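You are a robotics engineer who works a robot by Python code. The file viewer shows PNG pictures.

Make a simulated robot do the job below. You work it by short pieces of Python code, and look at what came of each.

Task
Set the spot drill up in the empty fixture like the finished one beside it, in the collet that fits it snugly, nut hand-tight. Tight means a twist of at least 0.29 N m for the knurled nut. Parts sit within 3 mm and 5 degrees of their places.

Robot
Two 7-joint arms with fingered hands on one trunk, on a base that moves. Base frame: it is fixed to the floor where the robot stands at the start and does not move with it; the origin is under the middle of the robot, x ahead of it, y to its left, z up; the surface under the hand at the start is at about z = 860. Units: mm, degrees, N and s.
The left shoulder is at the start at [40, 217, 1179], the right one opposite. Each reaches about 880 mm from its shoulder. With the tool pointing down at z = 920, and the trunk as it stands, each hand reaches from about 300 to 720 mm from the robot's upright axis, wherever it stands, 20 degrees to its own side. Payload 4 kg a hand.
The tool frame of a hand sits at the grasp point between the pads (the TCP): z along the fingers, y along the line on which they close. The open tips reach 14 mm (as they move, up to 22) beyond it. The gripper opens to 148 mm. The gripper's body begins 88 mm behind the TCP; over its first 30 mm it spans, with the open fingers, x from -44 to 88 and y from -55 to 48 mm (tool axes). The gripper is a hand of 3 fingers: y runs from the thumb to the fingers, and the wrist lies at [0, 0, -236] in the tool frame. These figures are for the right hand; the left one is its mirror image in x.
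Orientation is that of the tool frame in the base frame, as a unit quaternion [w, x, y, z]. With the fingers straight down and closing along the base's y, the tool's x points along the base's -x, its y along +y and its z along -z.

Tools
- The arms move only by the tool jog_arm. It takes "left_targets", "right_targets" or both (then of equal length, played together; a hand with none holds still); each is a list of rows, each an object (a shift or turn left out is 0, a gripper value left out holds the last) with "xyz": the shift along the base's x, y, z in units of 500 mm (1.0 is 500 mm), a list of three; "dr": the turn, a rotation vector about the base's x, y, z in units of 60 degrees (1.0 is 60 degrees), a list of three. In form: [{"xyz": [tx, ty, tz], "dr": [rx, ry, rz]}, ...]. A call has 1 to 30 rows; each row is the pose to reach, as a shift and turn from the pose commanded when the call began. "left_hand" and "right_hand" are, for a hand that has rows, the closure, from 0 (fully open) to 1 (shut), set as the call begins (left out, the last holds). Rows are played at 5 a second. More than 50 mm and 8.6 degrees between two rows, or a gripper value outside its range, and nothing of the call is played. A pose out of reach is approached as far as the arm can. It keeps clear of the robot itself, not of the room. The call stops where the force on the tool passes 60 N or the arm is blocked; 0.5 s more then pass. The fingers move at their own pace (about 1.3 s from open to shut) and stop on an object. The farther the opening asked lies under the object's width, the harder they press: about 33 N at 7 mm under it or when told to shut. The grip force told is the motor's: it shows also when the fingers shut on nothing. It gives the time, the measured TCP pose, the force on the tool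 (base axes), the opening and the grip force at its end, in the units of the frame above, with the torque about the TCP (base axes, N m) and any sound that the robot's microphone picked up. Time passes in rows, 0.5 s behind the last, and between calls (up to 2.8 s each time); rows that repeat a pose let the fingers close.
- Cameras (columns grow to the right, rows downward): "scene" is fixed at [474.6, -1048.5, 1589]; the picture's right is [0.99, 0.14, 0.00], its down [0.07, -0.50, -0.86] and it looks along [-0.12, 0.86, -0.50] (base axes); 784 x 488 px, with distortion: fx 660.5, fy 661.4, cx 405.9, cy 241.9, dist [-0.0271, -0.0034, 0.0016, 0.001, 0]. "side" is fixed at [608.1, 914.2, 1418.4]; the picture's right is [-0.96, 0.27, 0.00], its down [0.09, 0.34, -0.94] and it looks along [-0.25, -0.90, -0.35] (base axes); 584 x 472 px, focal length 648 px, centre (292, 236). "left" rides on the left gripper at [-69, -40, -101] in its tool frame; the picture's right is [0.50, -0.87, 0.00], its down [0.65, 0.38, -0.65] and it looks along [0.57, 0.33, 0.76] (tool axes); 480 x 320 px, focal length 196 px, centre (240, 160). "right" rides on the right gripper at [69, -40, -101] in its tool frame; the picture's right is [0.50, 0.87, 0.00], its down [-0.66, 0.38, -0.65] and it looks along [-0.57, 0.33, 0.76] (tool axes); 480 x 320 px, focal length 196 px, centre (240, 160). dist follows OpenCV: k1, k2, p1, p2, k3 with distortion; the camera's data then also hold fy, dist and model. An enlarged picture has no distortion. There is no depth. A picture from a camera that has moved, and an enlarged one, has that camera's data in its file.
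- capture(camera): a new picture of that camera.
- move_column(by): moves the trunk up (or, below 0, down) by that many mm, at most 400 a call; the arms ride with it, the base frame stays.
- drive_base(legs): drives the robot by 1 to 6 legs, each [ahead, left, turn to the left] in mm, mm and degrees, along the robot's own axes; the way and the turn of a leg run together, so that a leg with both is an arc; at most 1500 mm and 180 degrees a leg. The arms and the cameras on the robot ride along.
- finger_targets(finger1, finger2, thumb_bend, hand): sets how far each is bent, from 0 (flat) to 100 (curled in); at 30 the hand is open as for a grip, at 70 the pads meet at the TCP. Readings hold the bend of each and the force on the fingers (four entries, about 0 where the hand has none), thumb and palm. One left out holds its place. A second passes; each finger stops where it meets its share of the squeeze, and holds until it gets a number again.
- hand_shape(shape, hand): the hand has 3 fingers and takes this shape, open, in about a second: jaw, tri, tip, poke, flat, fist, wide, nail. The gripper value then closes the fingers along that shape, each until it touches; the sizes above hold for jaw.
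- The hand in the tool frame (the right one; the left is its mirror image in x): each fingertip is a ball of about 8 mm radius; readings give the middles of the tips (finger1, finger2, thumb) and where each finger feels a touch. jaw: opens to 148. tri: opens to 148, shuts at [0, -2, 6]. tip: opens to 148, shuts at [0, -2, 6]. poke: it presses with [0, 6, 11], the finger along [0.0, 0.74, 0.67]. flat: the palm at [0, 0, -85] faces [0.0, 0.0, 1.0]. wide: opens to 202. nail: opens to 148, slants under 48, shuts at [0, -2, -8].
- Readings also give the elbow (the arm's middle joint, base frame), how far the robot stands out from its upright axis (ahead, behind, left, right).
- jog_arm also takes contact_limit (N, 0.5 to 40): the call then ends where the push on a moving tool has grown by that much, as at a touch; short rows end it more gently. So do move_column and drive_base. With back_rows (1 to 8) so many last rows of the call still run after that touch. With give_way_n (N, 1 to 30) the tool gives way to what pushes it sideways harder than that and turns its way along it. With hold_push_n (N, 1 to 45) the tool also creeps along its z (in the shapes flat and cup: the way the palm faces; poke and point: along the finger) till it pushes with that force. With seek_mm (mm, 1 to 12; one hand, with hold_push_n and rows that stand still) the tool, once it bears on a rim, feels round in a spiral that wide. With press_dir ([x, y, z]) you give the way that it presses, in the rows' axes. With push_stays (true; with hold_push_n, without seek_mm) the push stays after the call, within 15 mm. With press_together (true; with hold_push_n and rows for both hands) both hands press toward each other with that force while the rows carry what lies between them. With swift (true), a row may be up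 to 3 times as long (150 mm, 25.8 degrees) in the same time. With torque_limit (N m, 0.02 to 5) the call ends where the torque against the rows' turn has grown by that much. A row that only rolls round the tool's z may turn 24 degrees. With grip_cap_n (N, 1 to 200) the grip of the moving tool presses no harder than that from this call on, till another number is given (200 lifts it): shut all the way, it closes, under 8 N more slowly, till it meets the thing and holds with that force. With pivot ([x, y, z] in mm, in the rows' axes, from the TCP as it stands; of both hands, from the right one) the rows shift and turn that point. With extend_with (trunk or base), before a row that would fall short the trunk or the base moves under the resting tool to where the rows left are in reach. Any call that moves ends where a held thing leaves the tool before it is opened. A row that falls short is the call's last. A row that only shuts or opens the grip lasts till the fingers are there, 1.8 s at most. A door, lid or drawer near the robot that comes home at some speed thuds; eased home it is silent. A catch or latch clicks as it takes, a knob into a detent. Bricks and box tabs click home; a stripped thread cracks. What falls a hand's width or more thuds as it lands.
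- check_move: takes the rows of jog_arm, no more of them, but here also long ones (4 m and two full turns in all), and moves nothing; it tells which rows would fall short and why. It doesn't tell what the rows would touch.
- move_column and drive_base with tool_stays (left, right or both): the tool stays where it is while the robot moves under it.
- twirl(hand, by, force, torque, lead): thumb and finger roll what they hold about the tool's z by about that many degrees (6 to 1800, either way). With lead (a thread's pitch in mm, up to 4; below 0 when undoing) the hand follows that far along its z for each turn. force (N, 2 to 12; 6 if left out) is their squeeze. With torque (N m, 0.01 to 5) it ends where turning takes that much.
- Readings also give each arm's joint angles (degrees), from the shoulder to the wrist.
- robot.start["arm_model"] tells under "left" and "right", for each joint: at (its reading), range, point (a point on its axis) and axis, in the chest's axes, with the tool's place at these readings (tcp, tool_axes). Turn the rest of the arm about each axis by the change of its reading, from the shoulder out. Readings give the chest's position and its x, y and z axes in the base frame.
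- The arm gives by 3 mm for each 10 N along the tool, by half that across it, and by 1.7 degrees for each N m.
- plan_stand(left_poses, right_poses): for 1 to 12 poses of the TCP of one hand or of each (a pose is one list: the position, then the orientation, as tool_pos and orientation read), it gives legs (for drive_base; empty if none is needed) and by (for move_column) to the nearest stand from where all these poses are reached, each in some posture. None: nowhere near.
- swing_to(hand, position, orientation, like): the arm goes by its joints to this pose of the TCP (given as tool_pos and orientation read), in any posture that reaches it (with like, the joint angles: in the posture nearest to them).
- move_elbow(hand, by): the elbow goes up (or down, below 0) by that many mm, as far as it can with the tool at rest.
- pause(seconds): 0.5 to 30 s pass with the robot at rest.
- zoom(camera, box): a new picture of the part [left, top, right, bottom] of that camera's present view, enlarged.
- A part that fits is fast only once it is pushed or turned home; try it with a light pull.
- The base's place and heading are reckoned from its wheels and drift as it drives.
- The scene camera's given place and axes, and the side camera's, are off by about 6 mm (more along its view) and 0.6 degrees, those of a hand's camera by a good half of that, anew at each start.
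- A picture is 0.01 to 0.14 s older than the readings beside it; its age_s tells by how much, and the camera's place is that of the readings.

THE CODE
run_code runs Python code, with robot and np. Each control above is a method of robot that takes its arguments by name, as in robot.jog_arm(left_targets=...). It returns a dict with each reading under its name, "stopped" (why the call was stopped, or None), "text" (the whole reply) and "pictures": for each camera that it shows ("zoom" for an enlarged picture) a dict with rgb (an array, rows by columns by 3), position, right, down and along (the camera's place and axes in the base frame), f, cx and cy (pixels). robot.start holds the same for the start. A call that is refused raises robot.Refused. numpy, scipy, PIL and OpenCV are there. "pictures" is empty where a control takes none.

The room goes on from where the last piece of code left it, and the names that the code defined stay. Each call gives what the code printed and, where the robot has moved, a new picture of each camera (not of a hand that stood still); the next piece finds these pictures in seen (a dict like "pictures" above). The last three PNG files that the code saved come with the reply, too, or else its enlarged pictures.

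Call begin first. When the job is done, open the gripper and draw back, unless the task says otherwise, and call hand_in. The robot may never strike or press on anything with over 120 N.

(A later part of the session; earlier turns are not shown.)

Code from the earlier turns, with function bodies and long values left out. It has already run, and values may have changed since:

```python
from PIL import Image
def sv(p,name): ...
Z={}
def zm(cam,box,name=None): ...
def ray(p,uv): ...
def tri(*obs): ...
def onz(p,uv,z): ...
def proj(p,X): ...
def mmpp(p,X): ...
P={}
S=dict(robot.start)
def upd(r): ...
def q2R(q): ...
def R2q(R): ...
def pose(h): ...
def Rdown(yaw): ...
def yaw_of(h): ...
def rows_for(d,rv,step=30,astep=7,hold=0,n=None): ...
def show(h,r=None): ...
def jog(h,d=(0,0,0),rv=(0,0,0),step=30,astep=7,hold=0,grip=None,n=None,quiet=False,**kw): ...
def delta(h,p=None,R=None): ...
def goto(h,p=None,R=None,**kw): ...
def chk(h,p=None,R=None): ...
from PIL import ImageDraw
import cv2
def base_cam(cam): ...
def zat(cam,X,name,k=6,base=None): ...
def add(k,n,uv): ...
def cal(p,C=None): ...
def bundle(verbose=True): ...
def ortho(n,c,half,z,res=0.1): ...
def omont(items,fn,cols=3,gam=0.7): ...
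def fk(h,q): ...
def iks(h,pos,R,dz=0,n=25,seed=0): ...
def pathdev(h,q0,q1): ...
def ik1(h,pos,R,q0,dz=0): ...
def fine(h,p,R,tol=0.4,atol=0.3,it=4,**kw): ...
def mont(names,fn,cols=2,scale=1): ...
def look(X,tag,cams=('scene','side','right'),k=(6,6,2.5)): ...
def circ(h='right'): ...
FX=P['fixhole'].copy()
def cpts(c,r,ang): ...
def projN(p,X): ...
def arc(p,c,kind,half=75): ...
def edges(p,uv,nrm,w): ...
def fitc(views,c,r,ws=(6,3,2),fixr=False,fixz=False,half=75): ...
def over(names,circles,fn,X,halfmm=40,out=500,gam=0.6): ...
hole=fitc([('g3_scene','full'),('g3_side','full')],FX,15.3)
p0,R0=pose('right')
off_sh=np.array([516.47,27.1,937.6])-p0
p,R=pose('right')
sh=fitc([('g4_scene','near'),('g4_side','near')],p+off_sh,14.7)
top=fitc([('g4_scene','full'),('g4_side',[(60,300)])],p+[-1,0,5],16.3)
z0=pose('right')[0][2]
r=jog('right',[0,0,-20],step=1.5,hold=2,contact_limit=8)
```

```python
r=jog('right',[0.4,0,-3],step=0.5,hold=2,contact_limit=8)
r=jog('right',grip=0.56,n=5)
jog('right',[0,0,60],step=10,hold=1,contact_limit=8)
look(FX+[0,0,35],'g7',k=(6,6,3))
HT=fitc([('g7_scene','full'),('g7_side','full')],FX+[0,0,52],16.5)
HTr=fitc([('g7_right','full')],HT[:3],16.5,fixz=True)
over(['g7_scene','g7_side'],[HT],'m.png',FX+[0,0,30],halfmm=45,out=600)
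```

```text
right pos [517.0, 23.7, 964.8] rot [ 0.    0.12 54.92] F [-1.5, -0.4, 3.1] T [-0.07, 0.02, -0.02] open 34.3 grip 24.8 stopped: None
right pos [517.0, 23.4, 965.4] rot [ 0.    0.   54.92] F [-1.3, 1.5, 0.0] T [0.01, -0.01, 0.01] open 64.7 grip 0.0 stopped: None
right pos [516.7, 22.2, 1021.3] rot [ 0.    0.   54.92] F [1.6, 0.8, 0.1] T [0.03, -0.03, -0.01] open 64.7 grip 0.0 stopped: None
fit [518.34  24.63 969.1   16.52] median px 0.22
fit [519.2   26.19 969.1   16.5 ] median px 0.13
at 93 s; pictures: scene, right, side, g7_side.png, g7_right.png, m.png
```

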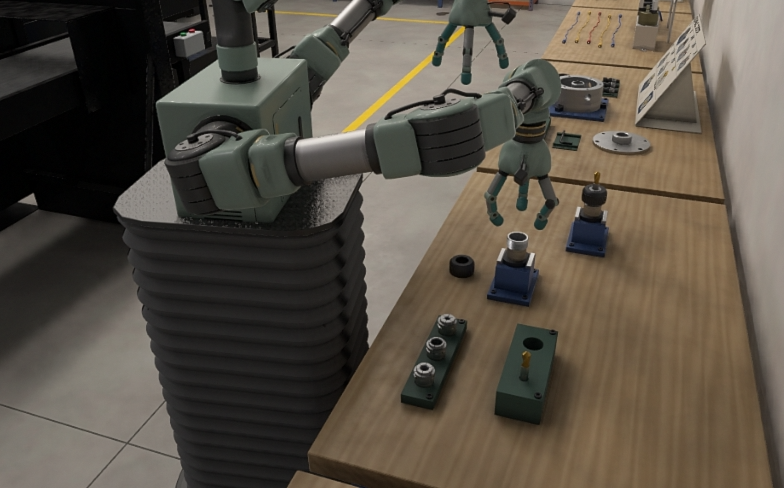

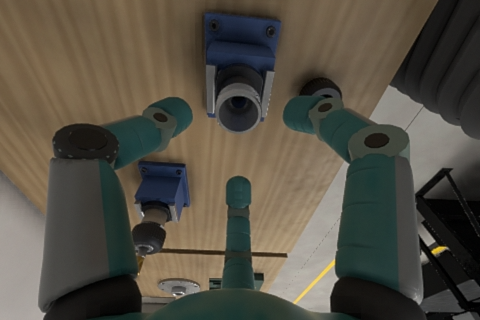

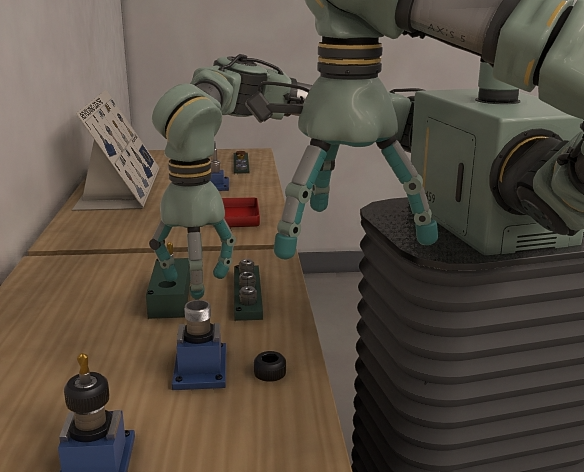

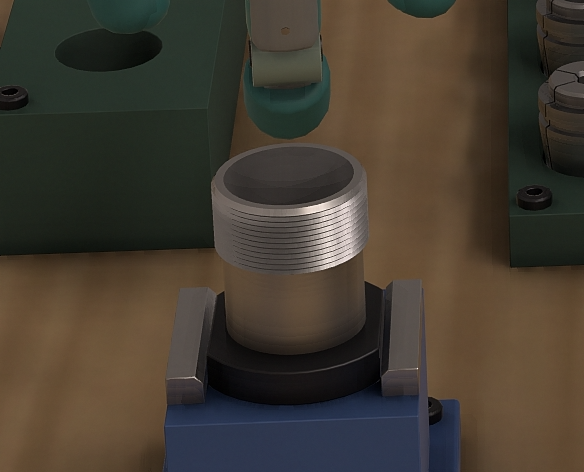

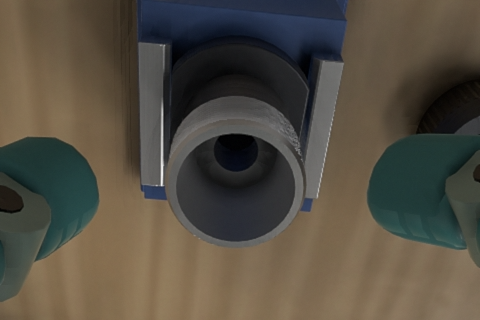

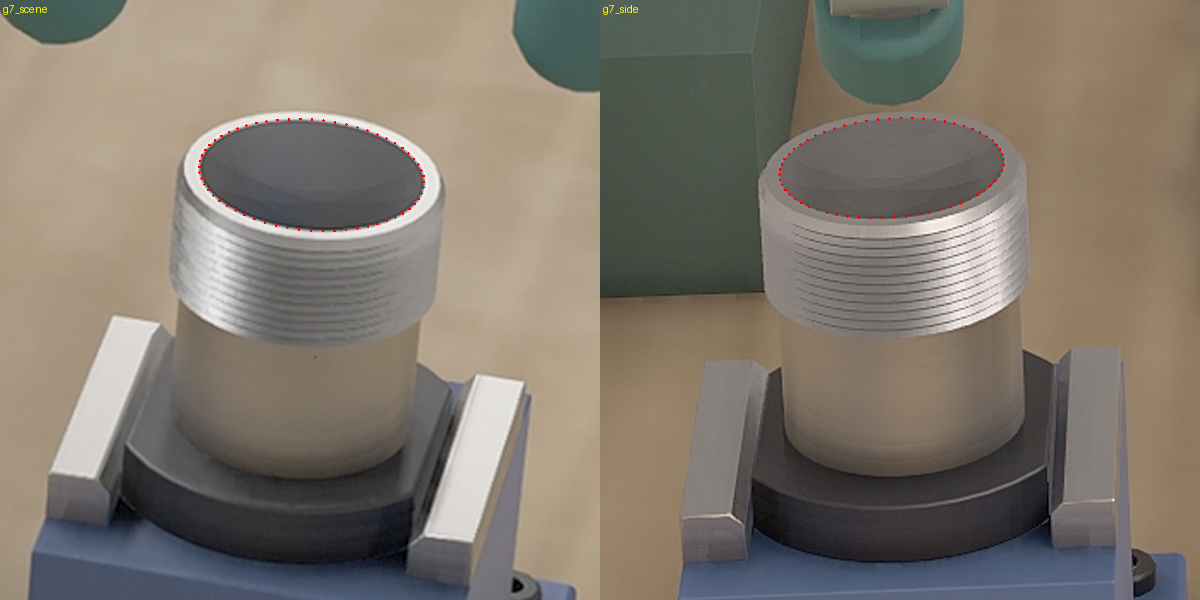

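```python
def elev(n,c,half,zlo,zhi,res=0.1):
    # picture resampled on the upright plane through c that faces the camera
    p=cal(Z[n]);d=np.array(c[:2])-p['position'][:2];d/=np.linalg.norm(d);e=np.array([d[1],-d[0]])
    ss=np.arange(-half,half,res)+res/2;zs=np.arange(zhi,zlo,-res)-res/2;Sg,Zg=np.meshgrid(ss,zs)
    V=np.stack([c[0]+Sg*e[0],c[1]+Sg*e[1],Zg],-1)-p['position'];w=V@p['along'];u=p['cx']+p['f']*(V@p['right'])/w;v=p['cy']+p['f']*(V@p['down'])/w
    a=cv2.remap(np.asarray(p['rgb']).astype(np.uint8),(u-.5).astype(np.float32),(v-.5).astype(np.float32),cv2.INTER_CUBIC)
    im=Image.fromarray((255*(a/255.)**0.6).astype(np.uint8));dr=ImageDraw.Draw(im)
    for z in range(int(np.ceil(zlo/5)*5),int(zhi),5):
        y=(zhi-z)/res;dr.line([0,y,14,y],fill=(255,255,0));dr.line([im.width-14,y,im.width,y],fill=(255,255,0));dr.line([im.width/2-2,y,im.width/2+2,y],fill=(255,0,0));dr.text((16,y-5),str(z),fill=(255,255,0))
    dr.text((60,3),n,fill=(255,255,0));return im
def hcat(ims,fn):
    M=Image.new('RGB',(sum(i.width for i in ims),max(i.height for i in ims)));x=0
    for i in ims: M.paste(i,(x,0));x+=i.width
    M.save(fn)
bs=cal(dict(base_cam('scene'),cam='scene'));bd=cal(dict(base_cam('side'),cam='side'))
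zat('scene',P['c3'],'c3_scene',base=bs);zat('side',P['c3'],'c3_side',base=bd)
zat('scene',P['fincol']-[0,0,10],'fin_scene',base=bs);zat('side',P['fincol']-[0,0,10],'fin_side',k=5,base=bd)
C3=fitc([('c3_scene','full'),('c3_side','full')],P['c3'],7.3,ws=(3,2))
hcat([elev('c3_scene',C3,25,860,915,0.08),elev('c3_side',C3,25,860,915,0.08)],'m.png')
hcat([elev('fin_scene',P['fincol'],35,910,1030,0.13),elev('fin_side',P['fincol'],35,910,1030,0.13)],'m2.png')
```

```text
fit [ 382.42 -283.39  902.79    7.43] median px 0.19
at 93 s; pictures: m.png, m2.png
```

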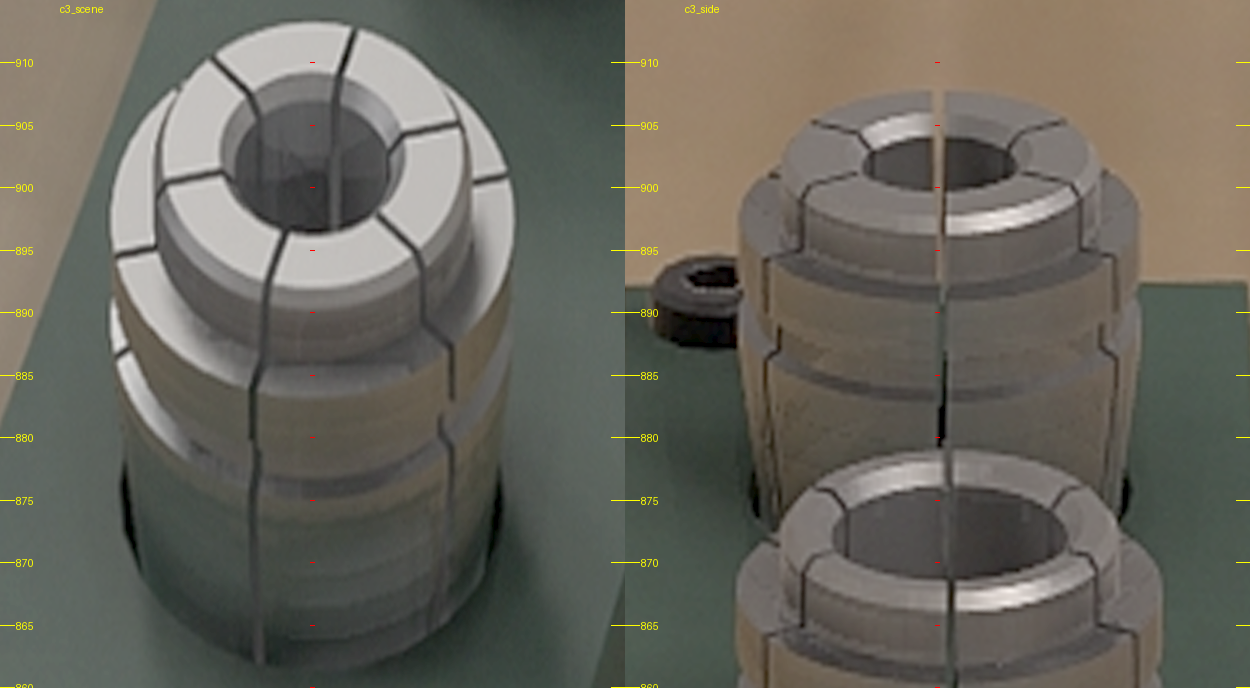

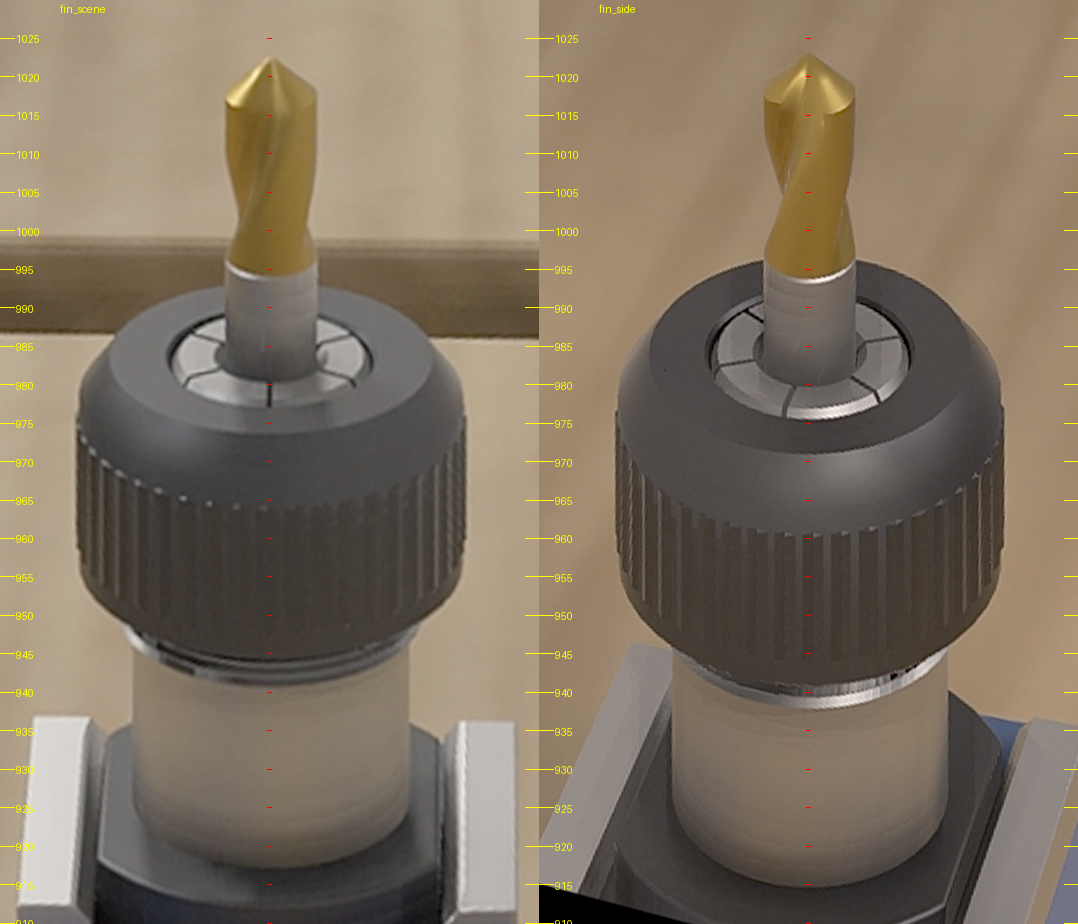

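```python
jog('right',[0,0,30],step=15,grip=0.62)
goto('right',[C3[0],C3[1]+0.5,1030],Rdown(85),step=30,astep=6,hold=1)
goto('right',[C3[0],C3[1]+0.5,935],Rdown(85),step=15,hold=2)
print(S['right_joint angles'])
goto('right',[C3[0],C3[1]+0.5,912],Rdown(85),step=6,hold=2,contact_limit=5)
look(C3[:3],'g8',k=(6,6,3))
c=fitc([('g8_right','full')],C3[:3],7.43,fixz=True,ws=(12,6,3,2))
print(circ())
```

```text
right pos [515.8, 23.6, 1049.8] rot [ 0.    0.   54.92] F [-0.6, 0.2, 0.1] T [0.03, 0.01, 0.0] open 55.5 grip 0.2 stopped: None
right pos [384.8, -281.5, 1030.3] rot [ 0.   -0.13 84.89] F [0.0, 1.4, 0.8] T [0.0, 0.03, 0.03] open 55.8 grip 0.1 stopped: None
right pos [382.3, -284.4, 934.9] rot [ 0.13  0.   84.89] F [-0.2, -0.2, -0.1] T [-0.01, -0.01, -0.03] open 55.8 grip 0.0 stopped: None
[102.1, 61.2, -107.1, 127.8, -119.2, 97.5, 41.1]
right pos [381.8, -283.2, 912.1] rot [ 0.13  0.   84.89] F [-0.3, 0.7, 0.3] T [-0.01, 0.0, -0.01] open 55.8 grip 0.1 stopped: None
fit [ 383.45 -283.17  902.79    6.21] median px 0.33
(array([-0.002, -0.045]), np.float64(35.95802544952094), array([6. , 7.3, 6.1]))
at 101 s; pictures: scene, right, side, g8_scene.png, g8_side.png, g8_right.png
```

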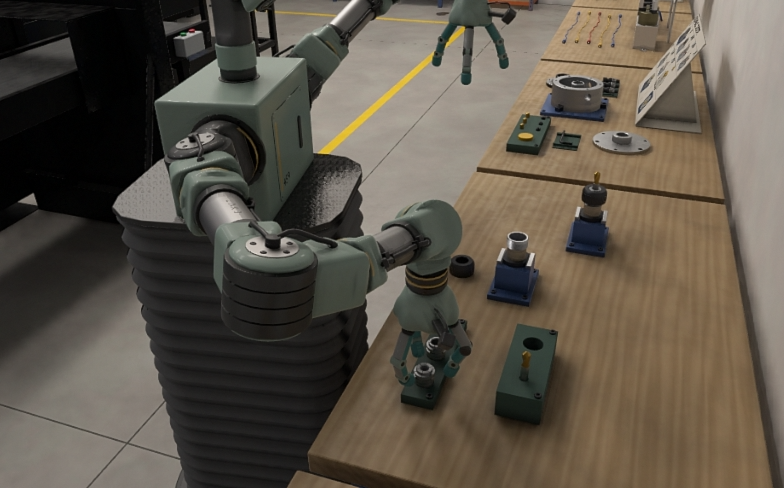

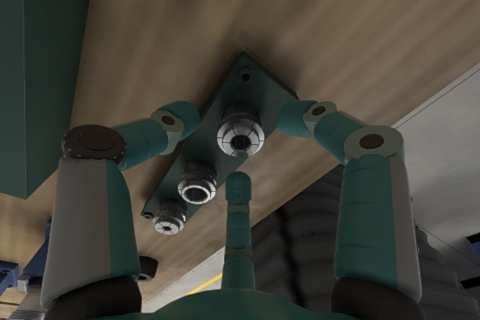

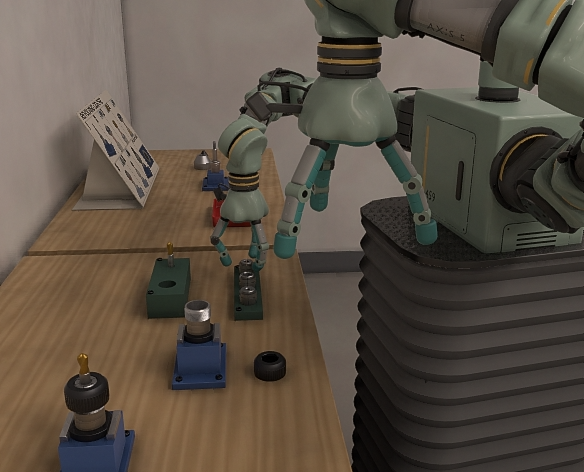

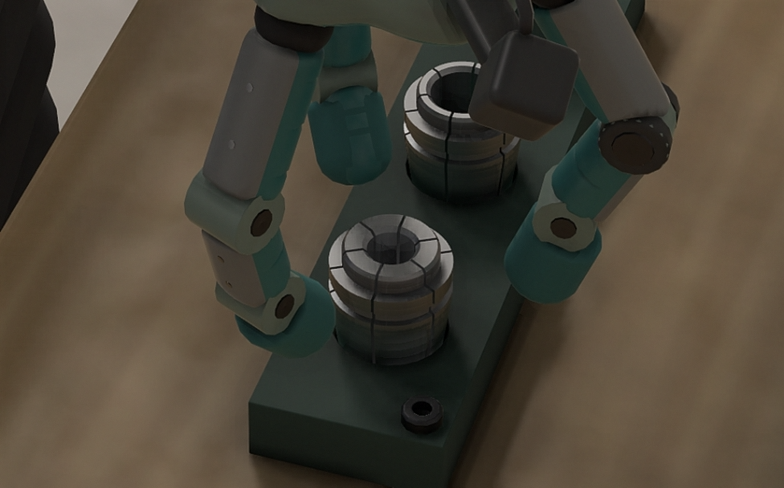

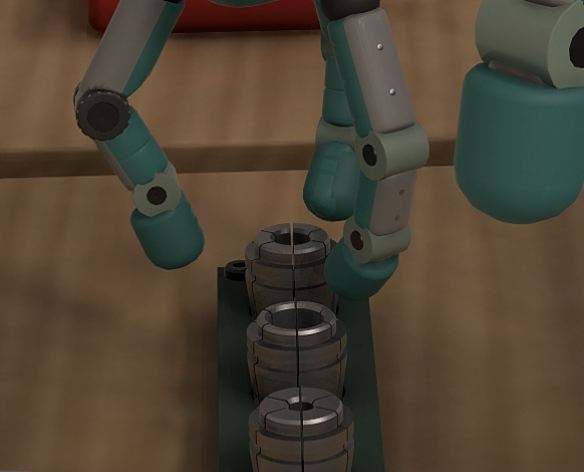

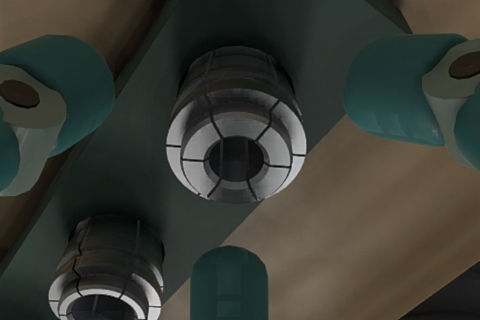

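```python
def tips(h='right'):
    p,R=pose(h);return p+R.apply(np.array(S[h+'_fingertips']))
def tipover(names,fn,h='right'):
    ims=[]
    for n in names:
        p=cal(Z[n]);im=Image.fromarray((255*(np.asarray(p['rgb'])/255.)**.7).astype(np.uint8));d=ImageDraw.Draw(im)
        for t in tips(h):
            u,v=proj(p,t);r=8/mmpp(p,t);d.ellipse([u-r,v-r,u+r,v+r],outline=(255,0,0));d.point([u,v],fill=(255,0,0))
        ims.append(im)
    hcat(ims,fn)
tipover(['g8_scene','g8_side'],'m.png');tipover(['g8_right'],'m2.png');print(tips())
```

```text
[[ 361.096 -312.566  906.085]
 [ 367.362 -250.275  904.868]
 [ 417.693 -285.897  905.948]]
at 101 s; pictures: m.png, m2.png
```

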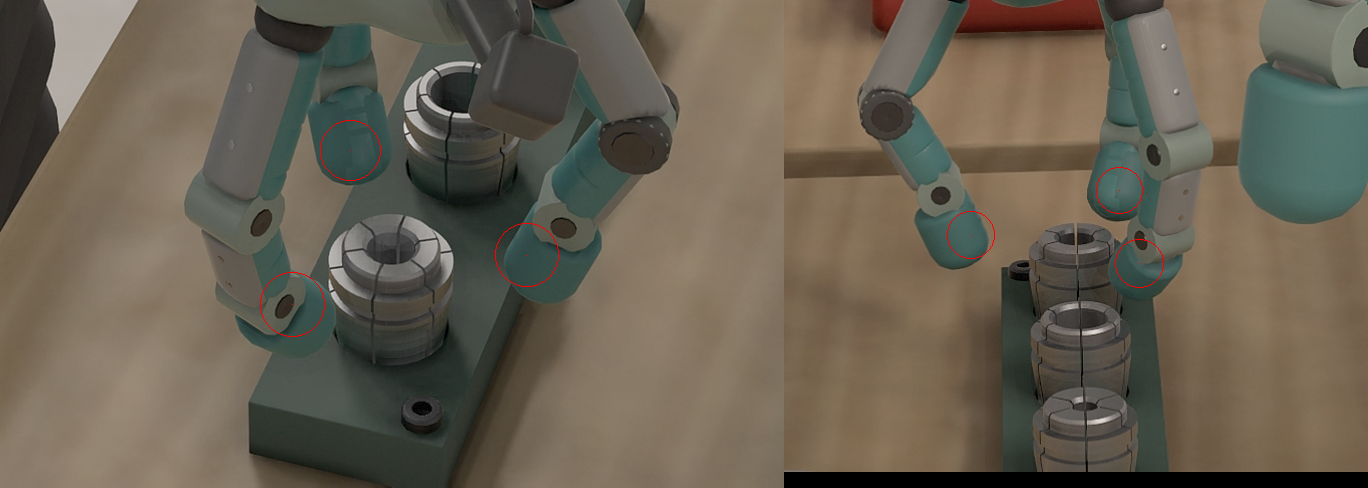

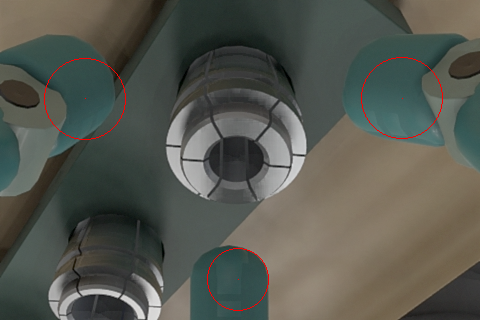

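```python
jog('right',[-1.3,-0.6,-9.6],step=3,hold=3,contact_limit=5)
jog('right',grip=1.0,n=7,grip_cap_n=14)
print(S['right_finger forces'],S['right_touch'],circ(),S.get('right_mean force'))
look(C3[:3],'g9',k=(6,6,3))
```

```text
right pos [381.5, -284.3, 903.4] rot [ 0.   -0.13 84.89] F [0.4, -0.8, 0.5] T [-0.02, 0.03, -0.02] open 55.8 grip 0.1 stopped: None
right pos [381.6, -284.2, 903.3] rot [ 0.   -0.13 84.89] F [-0.2, 0.2, -1.3] T [-0.02, 0.01, 0.01] open 26.6 grip 10.1 stopped: None
[7.7, 9.7, 0.0, 0.0, 9.5, 0.0] [[14.4, 8.4, 5.4], [-13.8, 8.7, 5.9], [-0.5, -13.2, 6.6]] (array([0.862, 2.219]), np.float64(20.822605411180422), array([5.5, 5.9, 7.1])) [0.04, 0.0, 0.15]
at 106 s; pictures: scene, right, side, g9_scene.png, g9_side.png, g9_right.png
```

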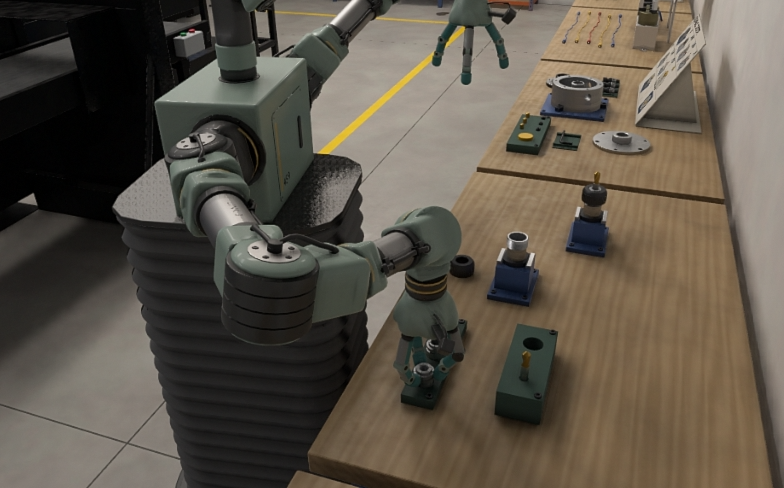

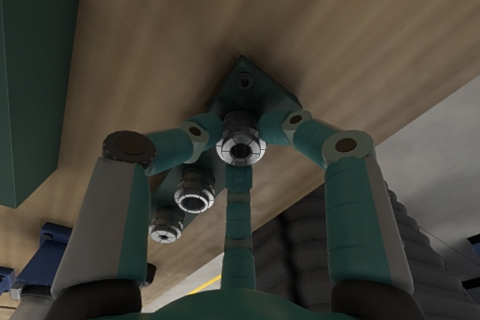

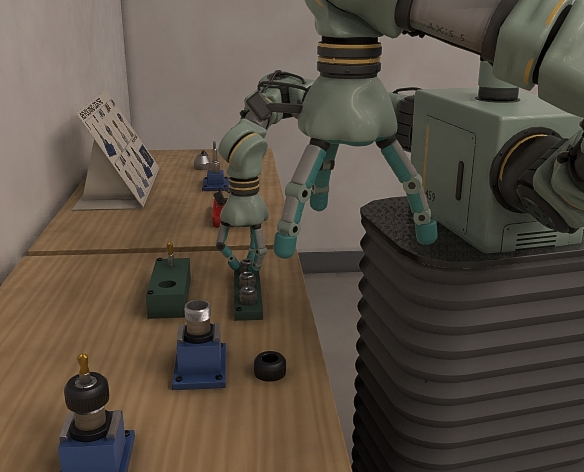

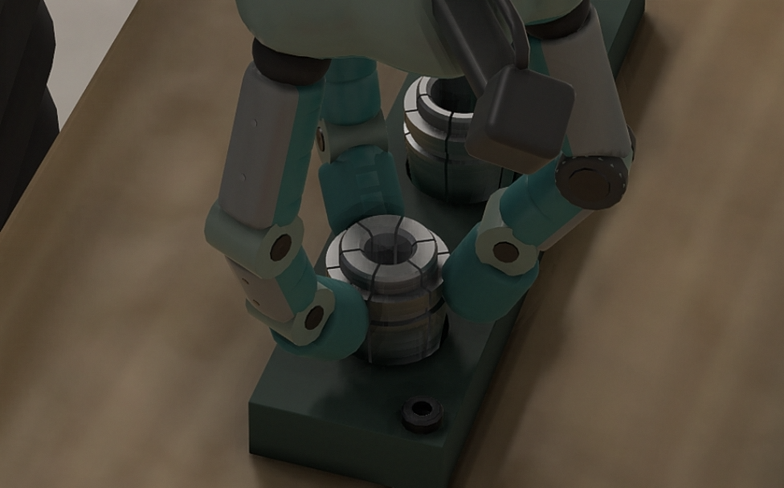

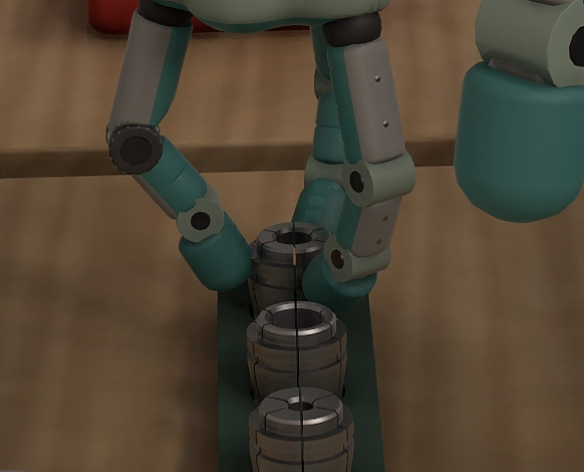

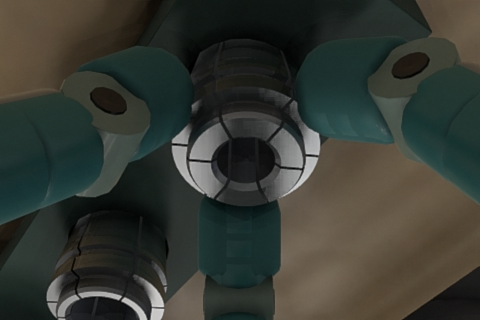

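```python
G_col=pose('right')
jog('right',[0,0,8],step=2,hold=3);print(S.get('right_mean force'))
r=jog('right',[0,0,52],step=6,hold=3,contact_limit=8);print(S.get('right_mean force'),circ(),S['right_finger forces'])
p,R=pose('right')
look(p-[0,0,15],'g10',k=(6,6,3))
```

```text
right pos [381.9, -284.6, 911.4] rot [ 0.   -0.13 84.89] F [-0.1, -0.6, -2.0] T [0.02, -0.01, -0.01] open 26.4 grip 14.1 stopped: None
[0.06, 0.32, -1.55]
right pos [381.9, -284.3, 963.1] rot [ 0.   -0.13 84.89] F [-0.7, -0.1, -2.0] T [0.0, -0.01, 0.0] open 26.4 grip 13.8 stopped: None
[-0.42, 0.22, -1.9] (array([0.692, 2.111]), np.float64(20.711974131241632), array([4.3, 5.9, 7.1])) [11.0, 11.8, 0.0, 0.1, 12.7, 0.0]
at 110 s; pictures: scene, right, side, g10_scene.png, g10_side.png, g10_right.png
```

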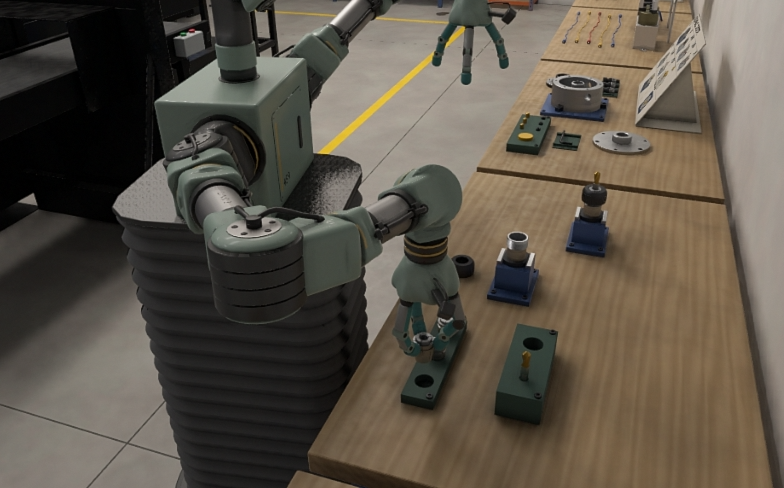

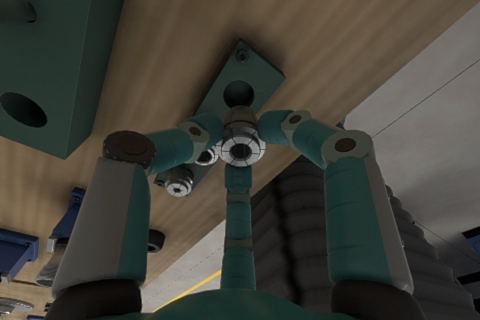

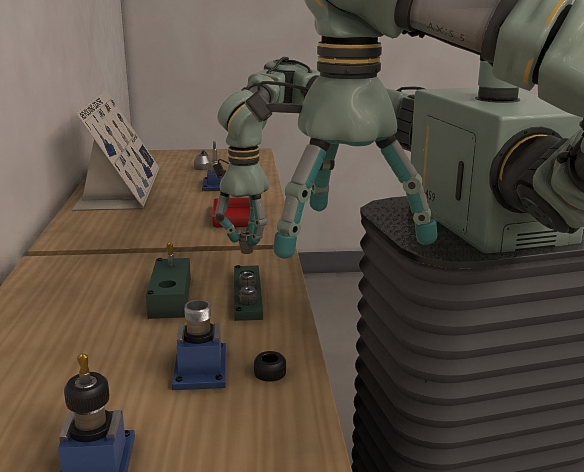

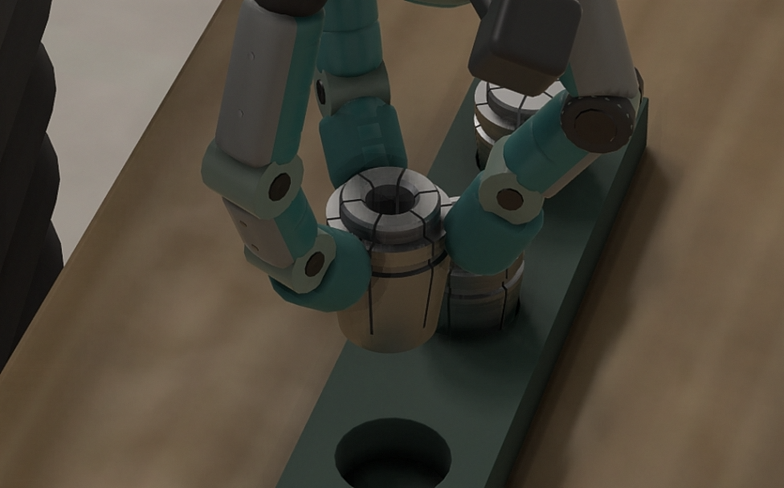

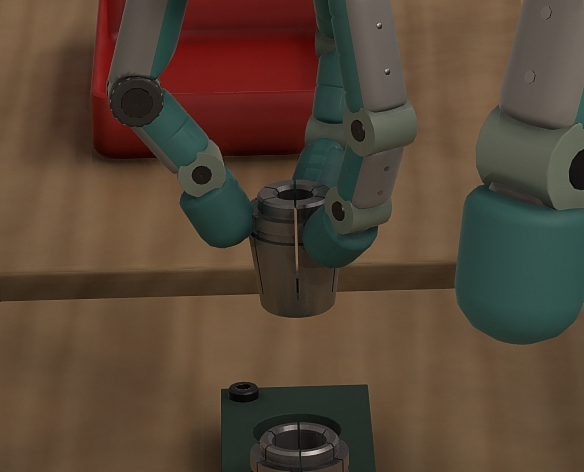

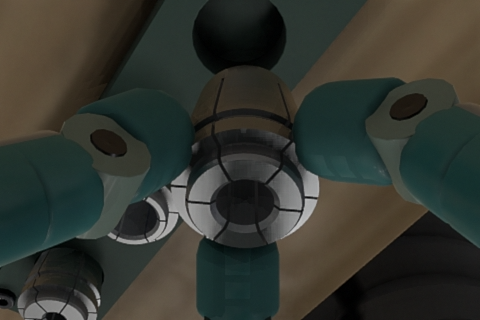

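```python
jog('right',[0,0,90],step=20)
goto('right',[HT[0]-0.5,HT[1]-1,1050],Rdown(85),step=25,hold=2)
goto('right',[HT[0]-0.5,HT[1]-1,1020],Rdown(85),step=8,hold=3,contact_limit=4)
p,R=pose('right')
look(p-[0,0,25],'g11',k=(6,6,3))
ct=fitc([('g11_scene','full'),('g11_side','full')],p+[-0.5,1,-1],7.43,ws=(6,3,2),fixr=True)
cb=fitc([('g11_scene','near'),('g11_side','near')],ct[:3]-[-1,0,40],12.3,ws=(8,4,2))
over(['g11_scene','g11_side'],[HT,ct,cb],'m.png',p-[0,0,25],halfmm=45,out=700)
```

```text
right pos [380.5, -281.8, 1053.6] rot [ 0.   -0.13 84.89] F [-0.4, 0.7, -1.8] T [0.04, 0.02, -0.01] open 26.4 grip 14.0 stopped: None
right pos [518.7, 24.6, 1049.4] rot [ 0.    0.13 85.22] F [0.4, 0.2, -1.4] T [-0.02, 0.01, 0.01] open 26.9 grip 14.2 stopped: None
right pos [519.5, 21.0, 1020.5] rot [ 0.    0.   85.22] F [0.8, -0.2, -1.5] T [0.0, 0.03, -0.03] open 26.8 grip 14.0 stopped: None
fit [ 518.96   22.87 1019.81    6.74] median px 0.44
fit [517.59  22.1  979.29  11.93] median px 0.25
at 117 s; pictures: scene, right, side, g11_side.png, g11_right.png, m.png
```

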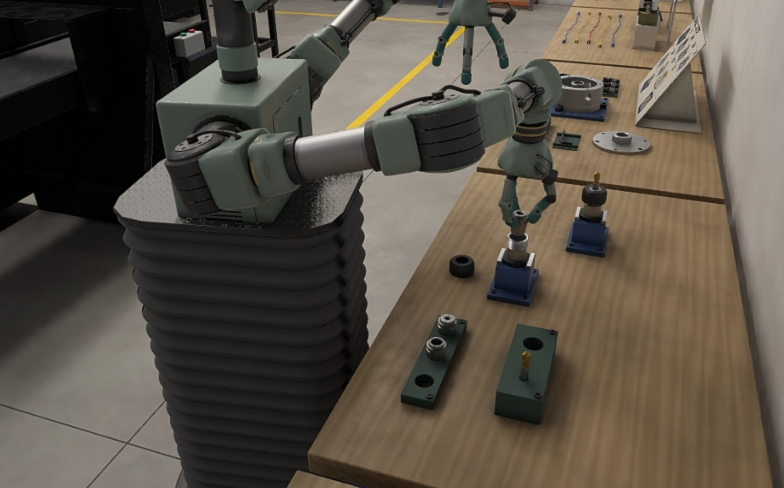

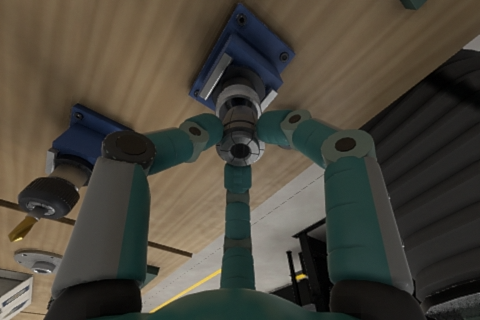

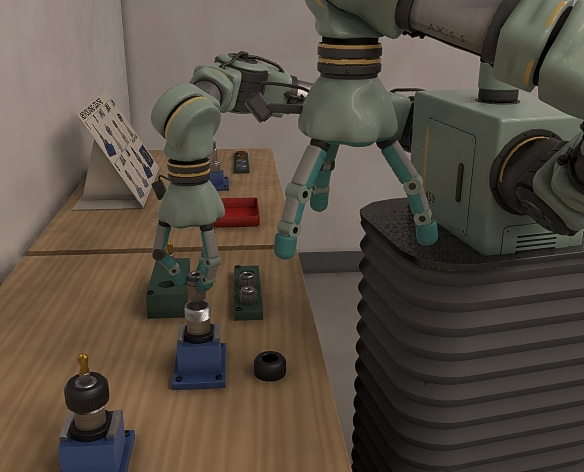

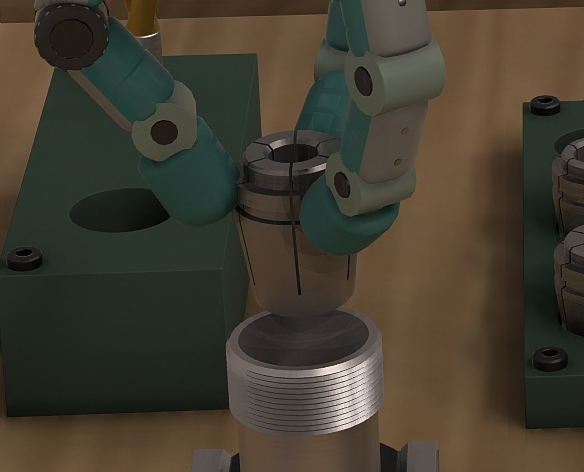

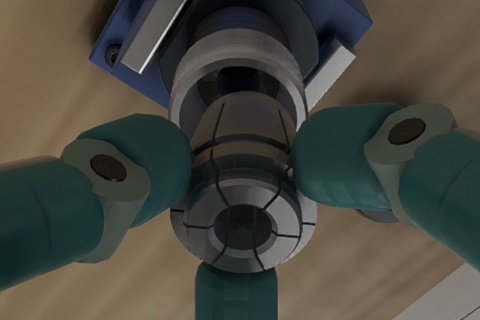

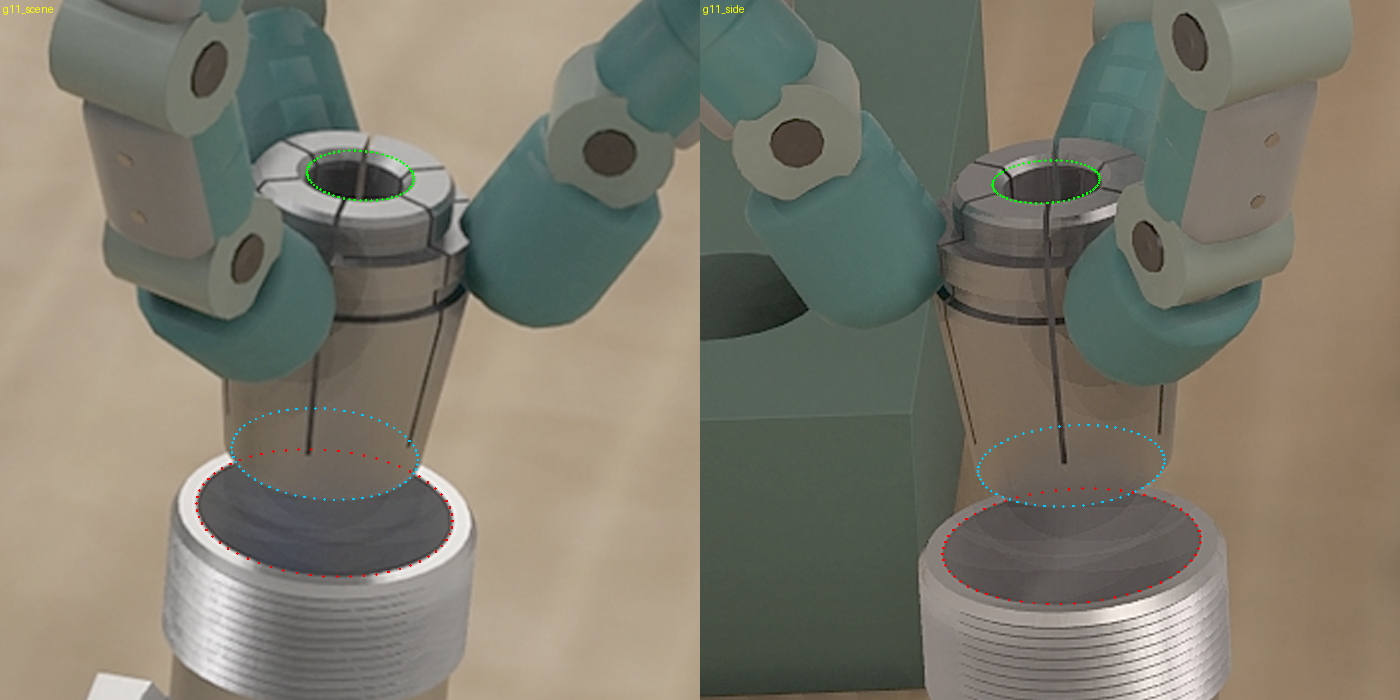

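```python
jog('right',[-0.6,1.75,-18],[1.1,-2,0],step=3,hold=3,contact_limit=4)
p,R=pose('right')
look(p-[0,0,15],'g12',k=(6,6,3))
ct=fitc([('g12_scene','full'),('g12_side','full')],p+[-0.5,1.8,-0.3],7.43,ws=(4,3,2))
over(['g12_scene','g12_side'],[HT,ct],'m.png',p-[0,0,15],halfmm=35,out=600)
```

```text
right pos [516.9, 23.3, 1003.3] rot [-0.5  -2.14 84.96] F [0.3, -0.4, -1.8] T [-0.03, 0.0, -0.04] open 26.8 grip 14.0 stopped: None
fit [ 517.37   23.95 1002.19    7.49] median px 0.23
at 120 s; pictures: scene, right, side, g12_side.png, g12_right.png, m.png
```

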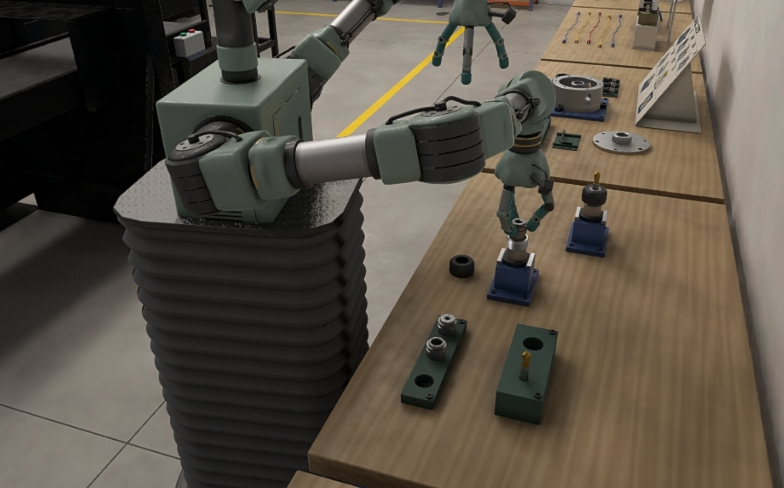

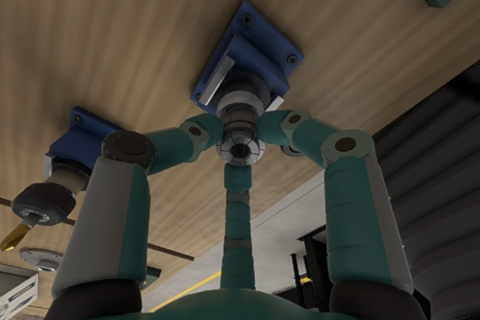

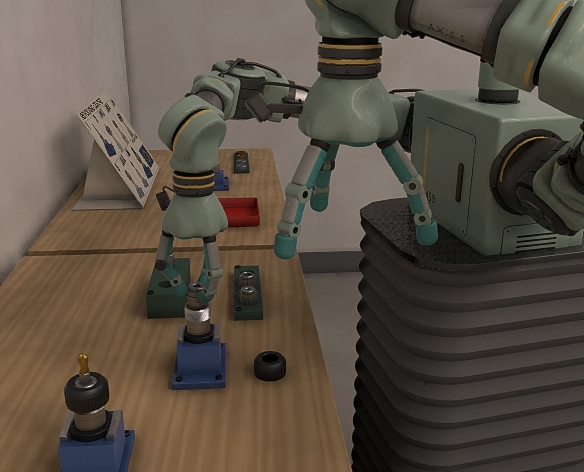

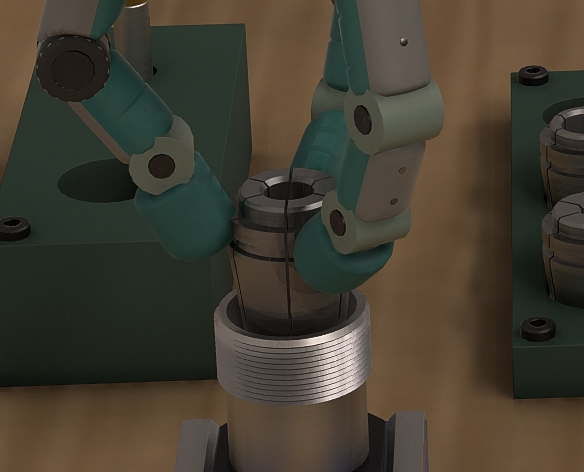

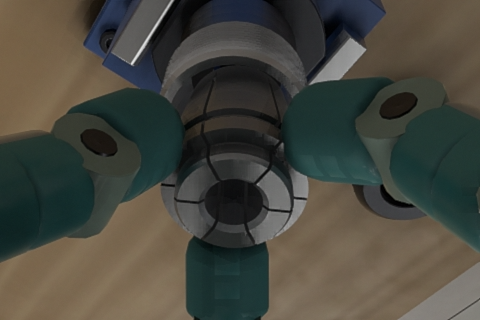

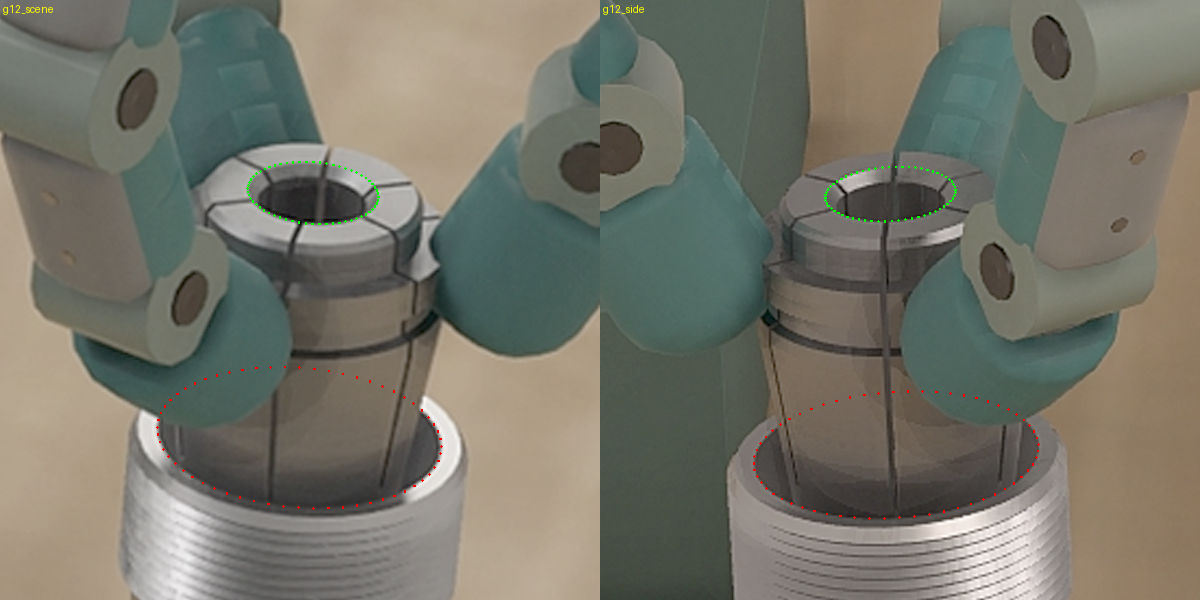

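```python
jog('right',[0.9,0.7,-8],[0.8,0,0],step=2,hold=2,contact_limit=4)
jog('right',[0,0,-14],step=1,hold=2,contact_limit=4)
upd(robot.pause(seconds=0.5));show('right');print(S.get('right_mean force'),S['right_finger forces'])
p,R=pose('right')
look(p-[0,0,10],'g13',k=(6,6,3))
ct=fitc([('g13_scene','full'),('g13_side','full')],p+[0.5,0.7,-1],7.43,ws=(4,3,2))
over(['g13_scene','g13_side'],[HT,ct],'m.png',p-[0,0,10],halfmm=35,out=600)
```

```text
right pos [516.0, 21.9, 993.4] rot [ 0.13 -3.02 85.04] F [0.4, -0.8, -1.3] T [0.01, 0.01, 0.0] open 26.8 grip 14.4 stopped: None
right pos [518.1, 24.0, 984.9] rot [ 0.13 -3.02 85.12] F [-0.8, 0.8, -1.7] T [0.01, 0.04, -0.01] open 26.8 grip 13.9 stopped: stopped in row 13 (right hand): the force on the tool changed by as much as was asked; the commanded pose now lies on the row's line, as far along as the tool got
right pos [518.2, 24.0, 984.9] rot [ 0.25 -3.02 85.04] F [-1.7, 0.5, -1.3] T [0.0, 0.01, 0.0] open 26.8 grip 13.7 stopped: None
[-1.6, 0.29, -1.54] [12.0, 12.8, 0.1, 0.1, 12.7, 0.0]
fit [517.75  24.34 983.34   6.16] median px 0.26
at 125 s; pictures: scene, right, side, g13_side.png, g13_right.png, m.png
```

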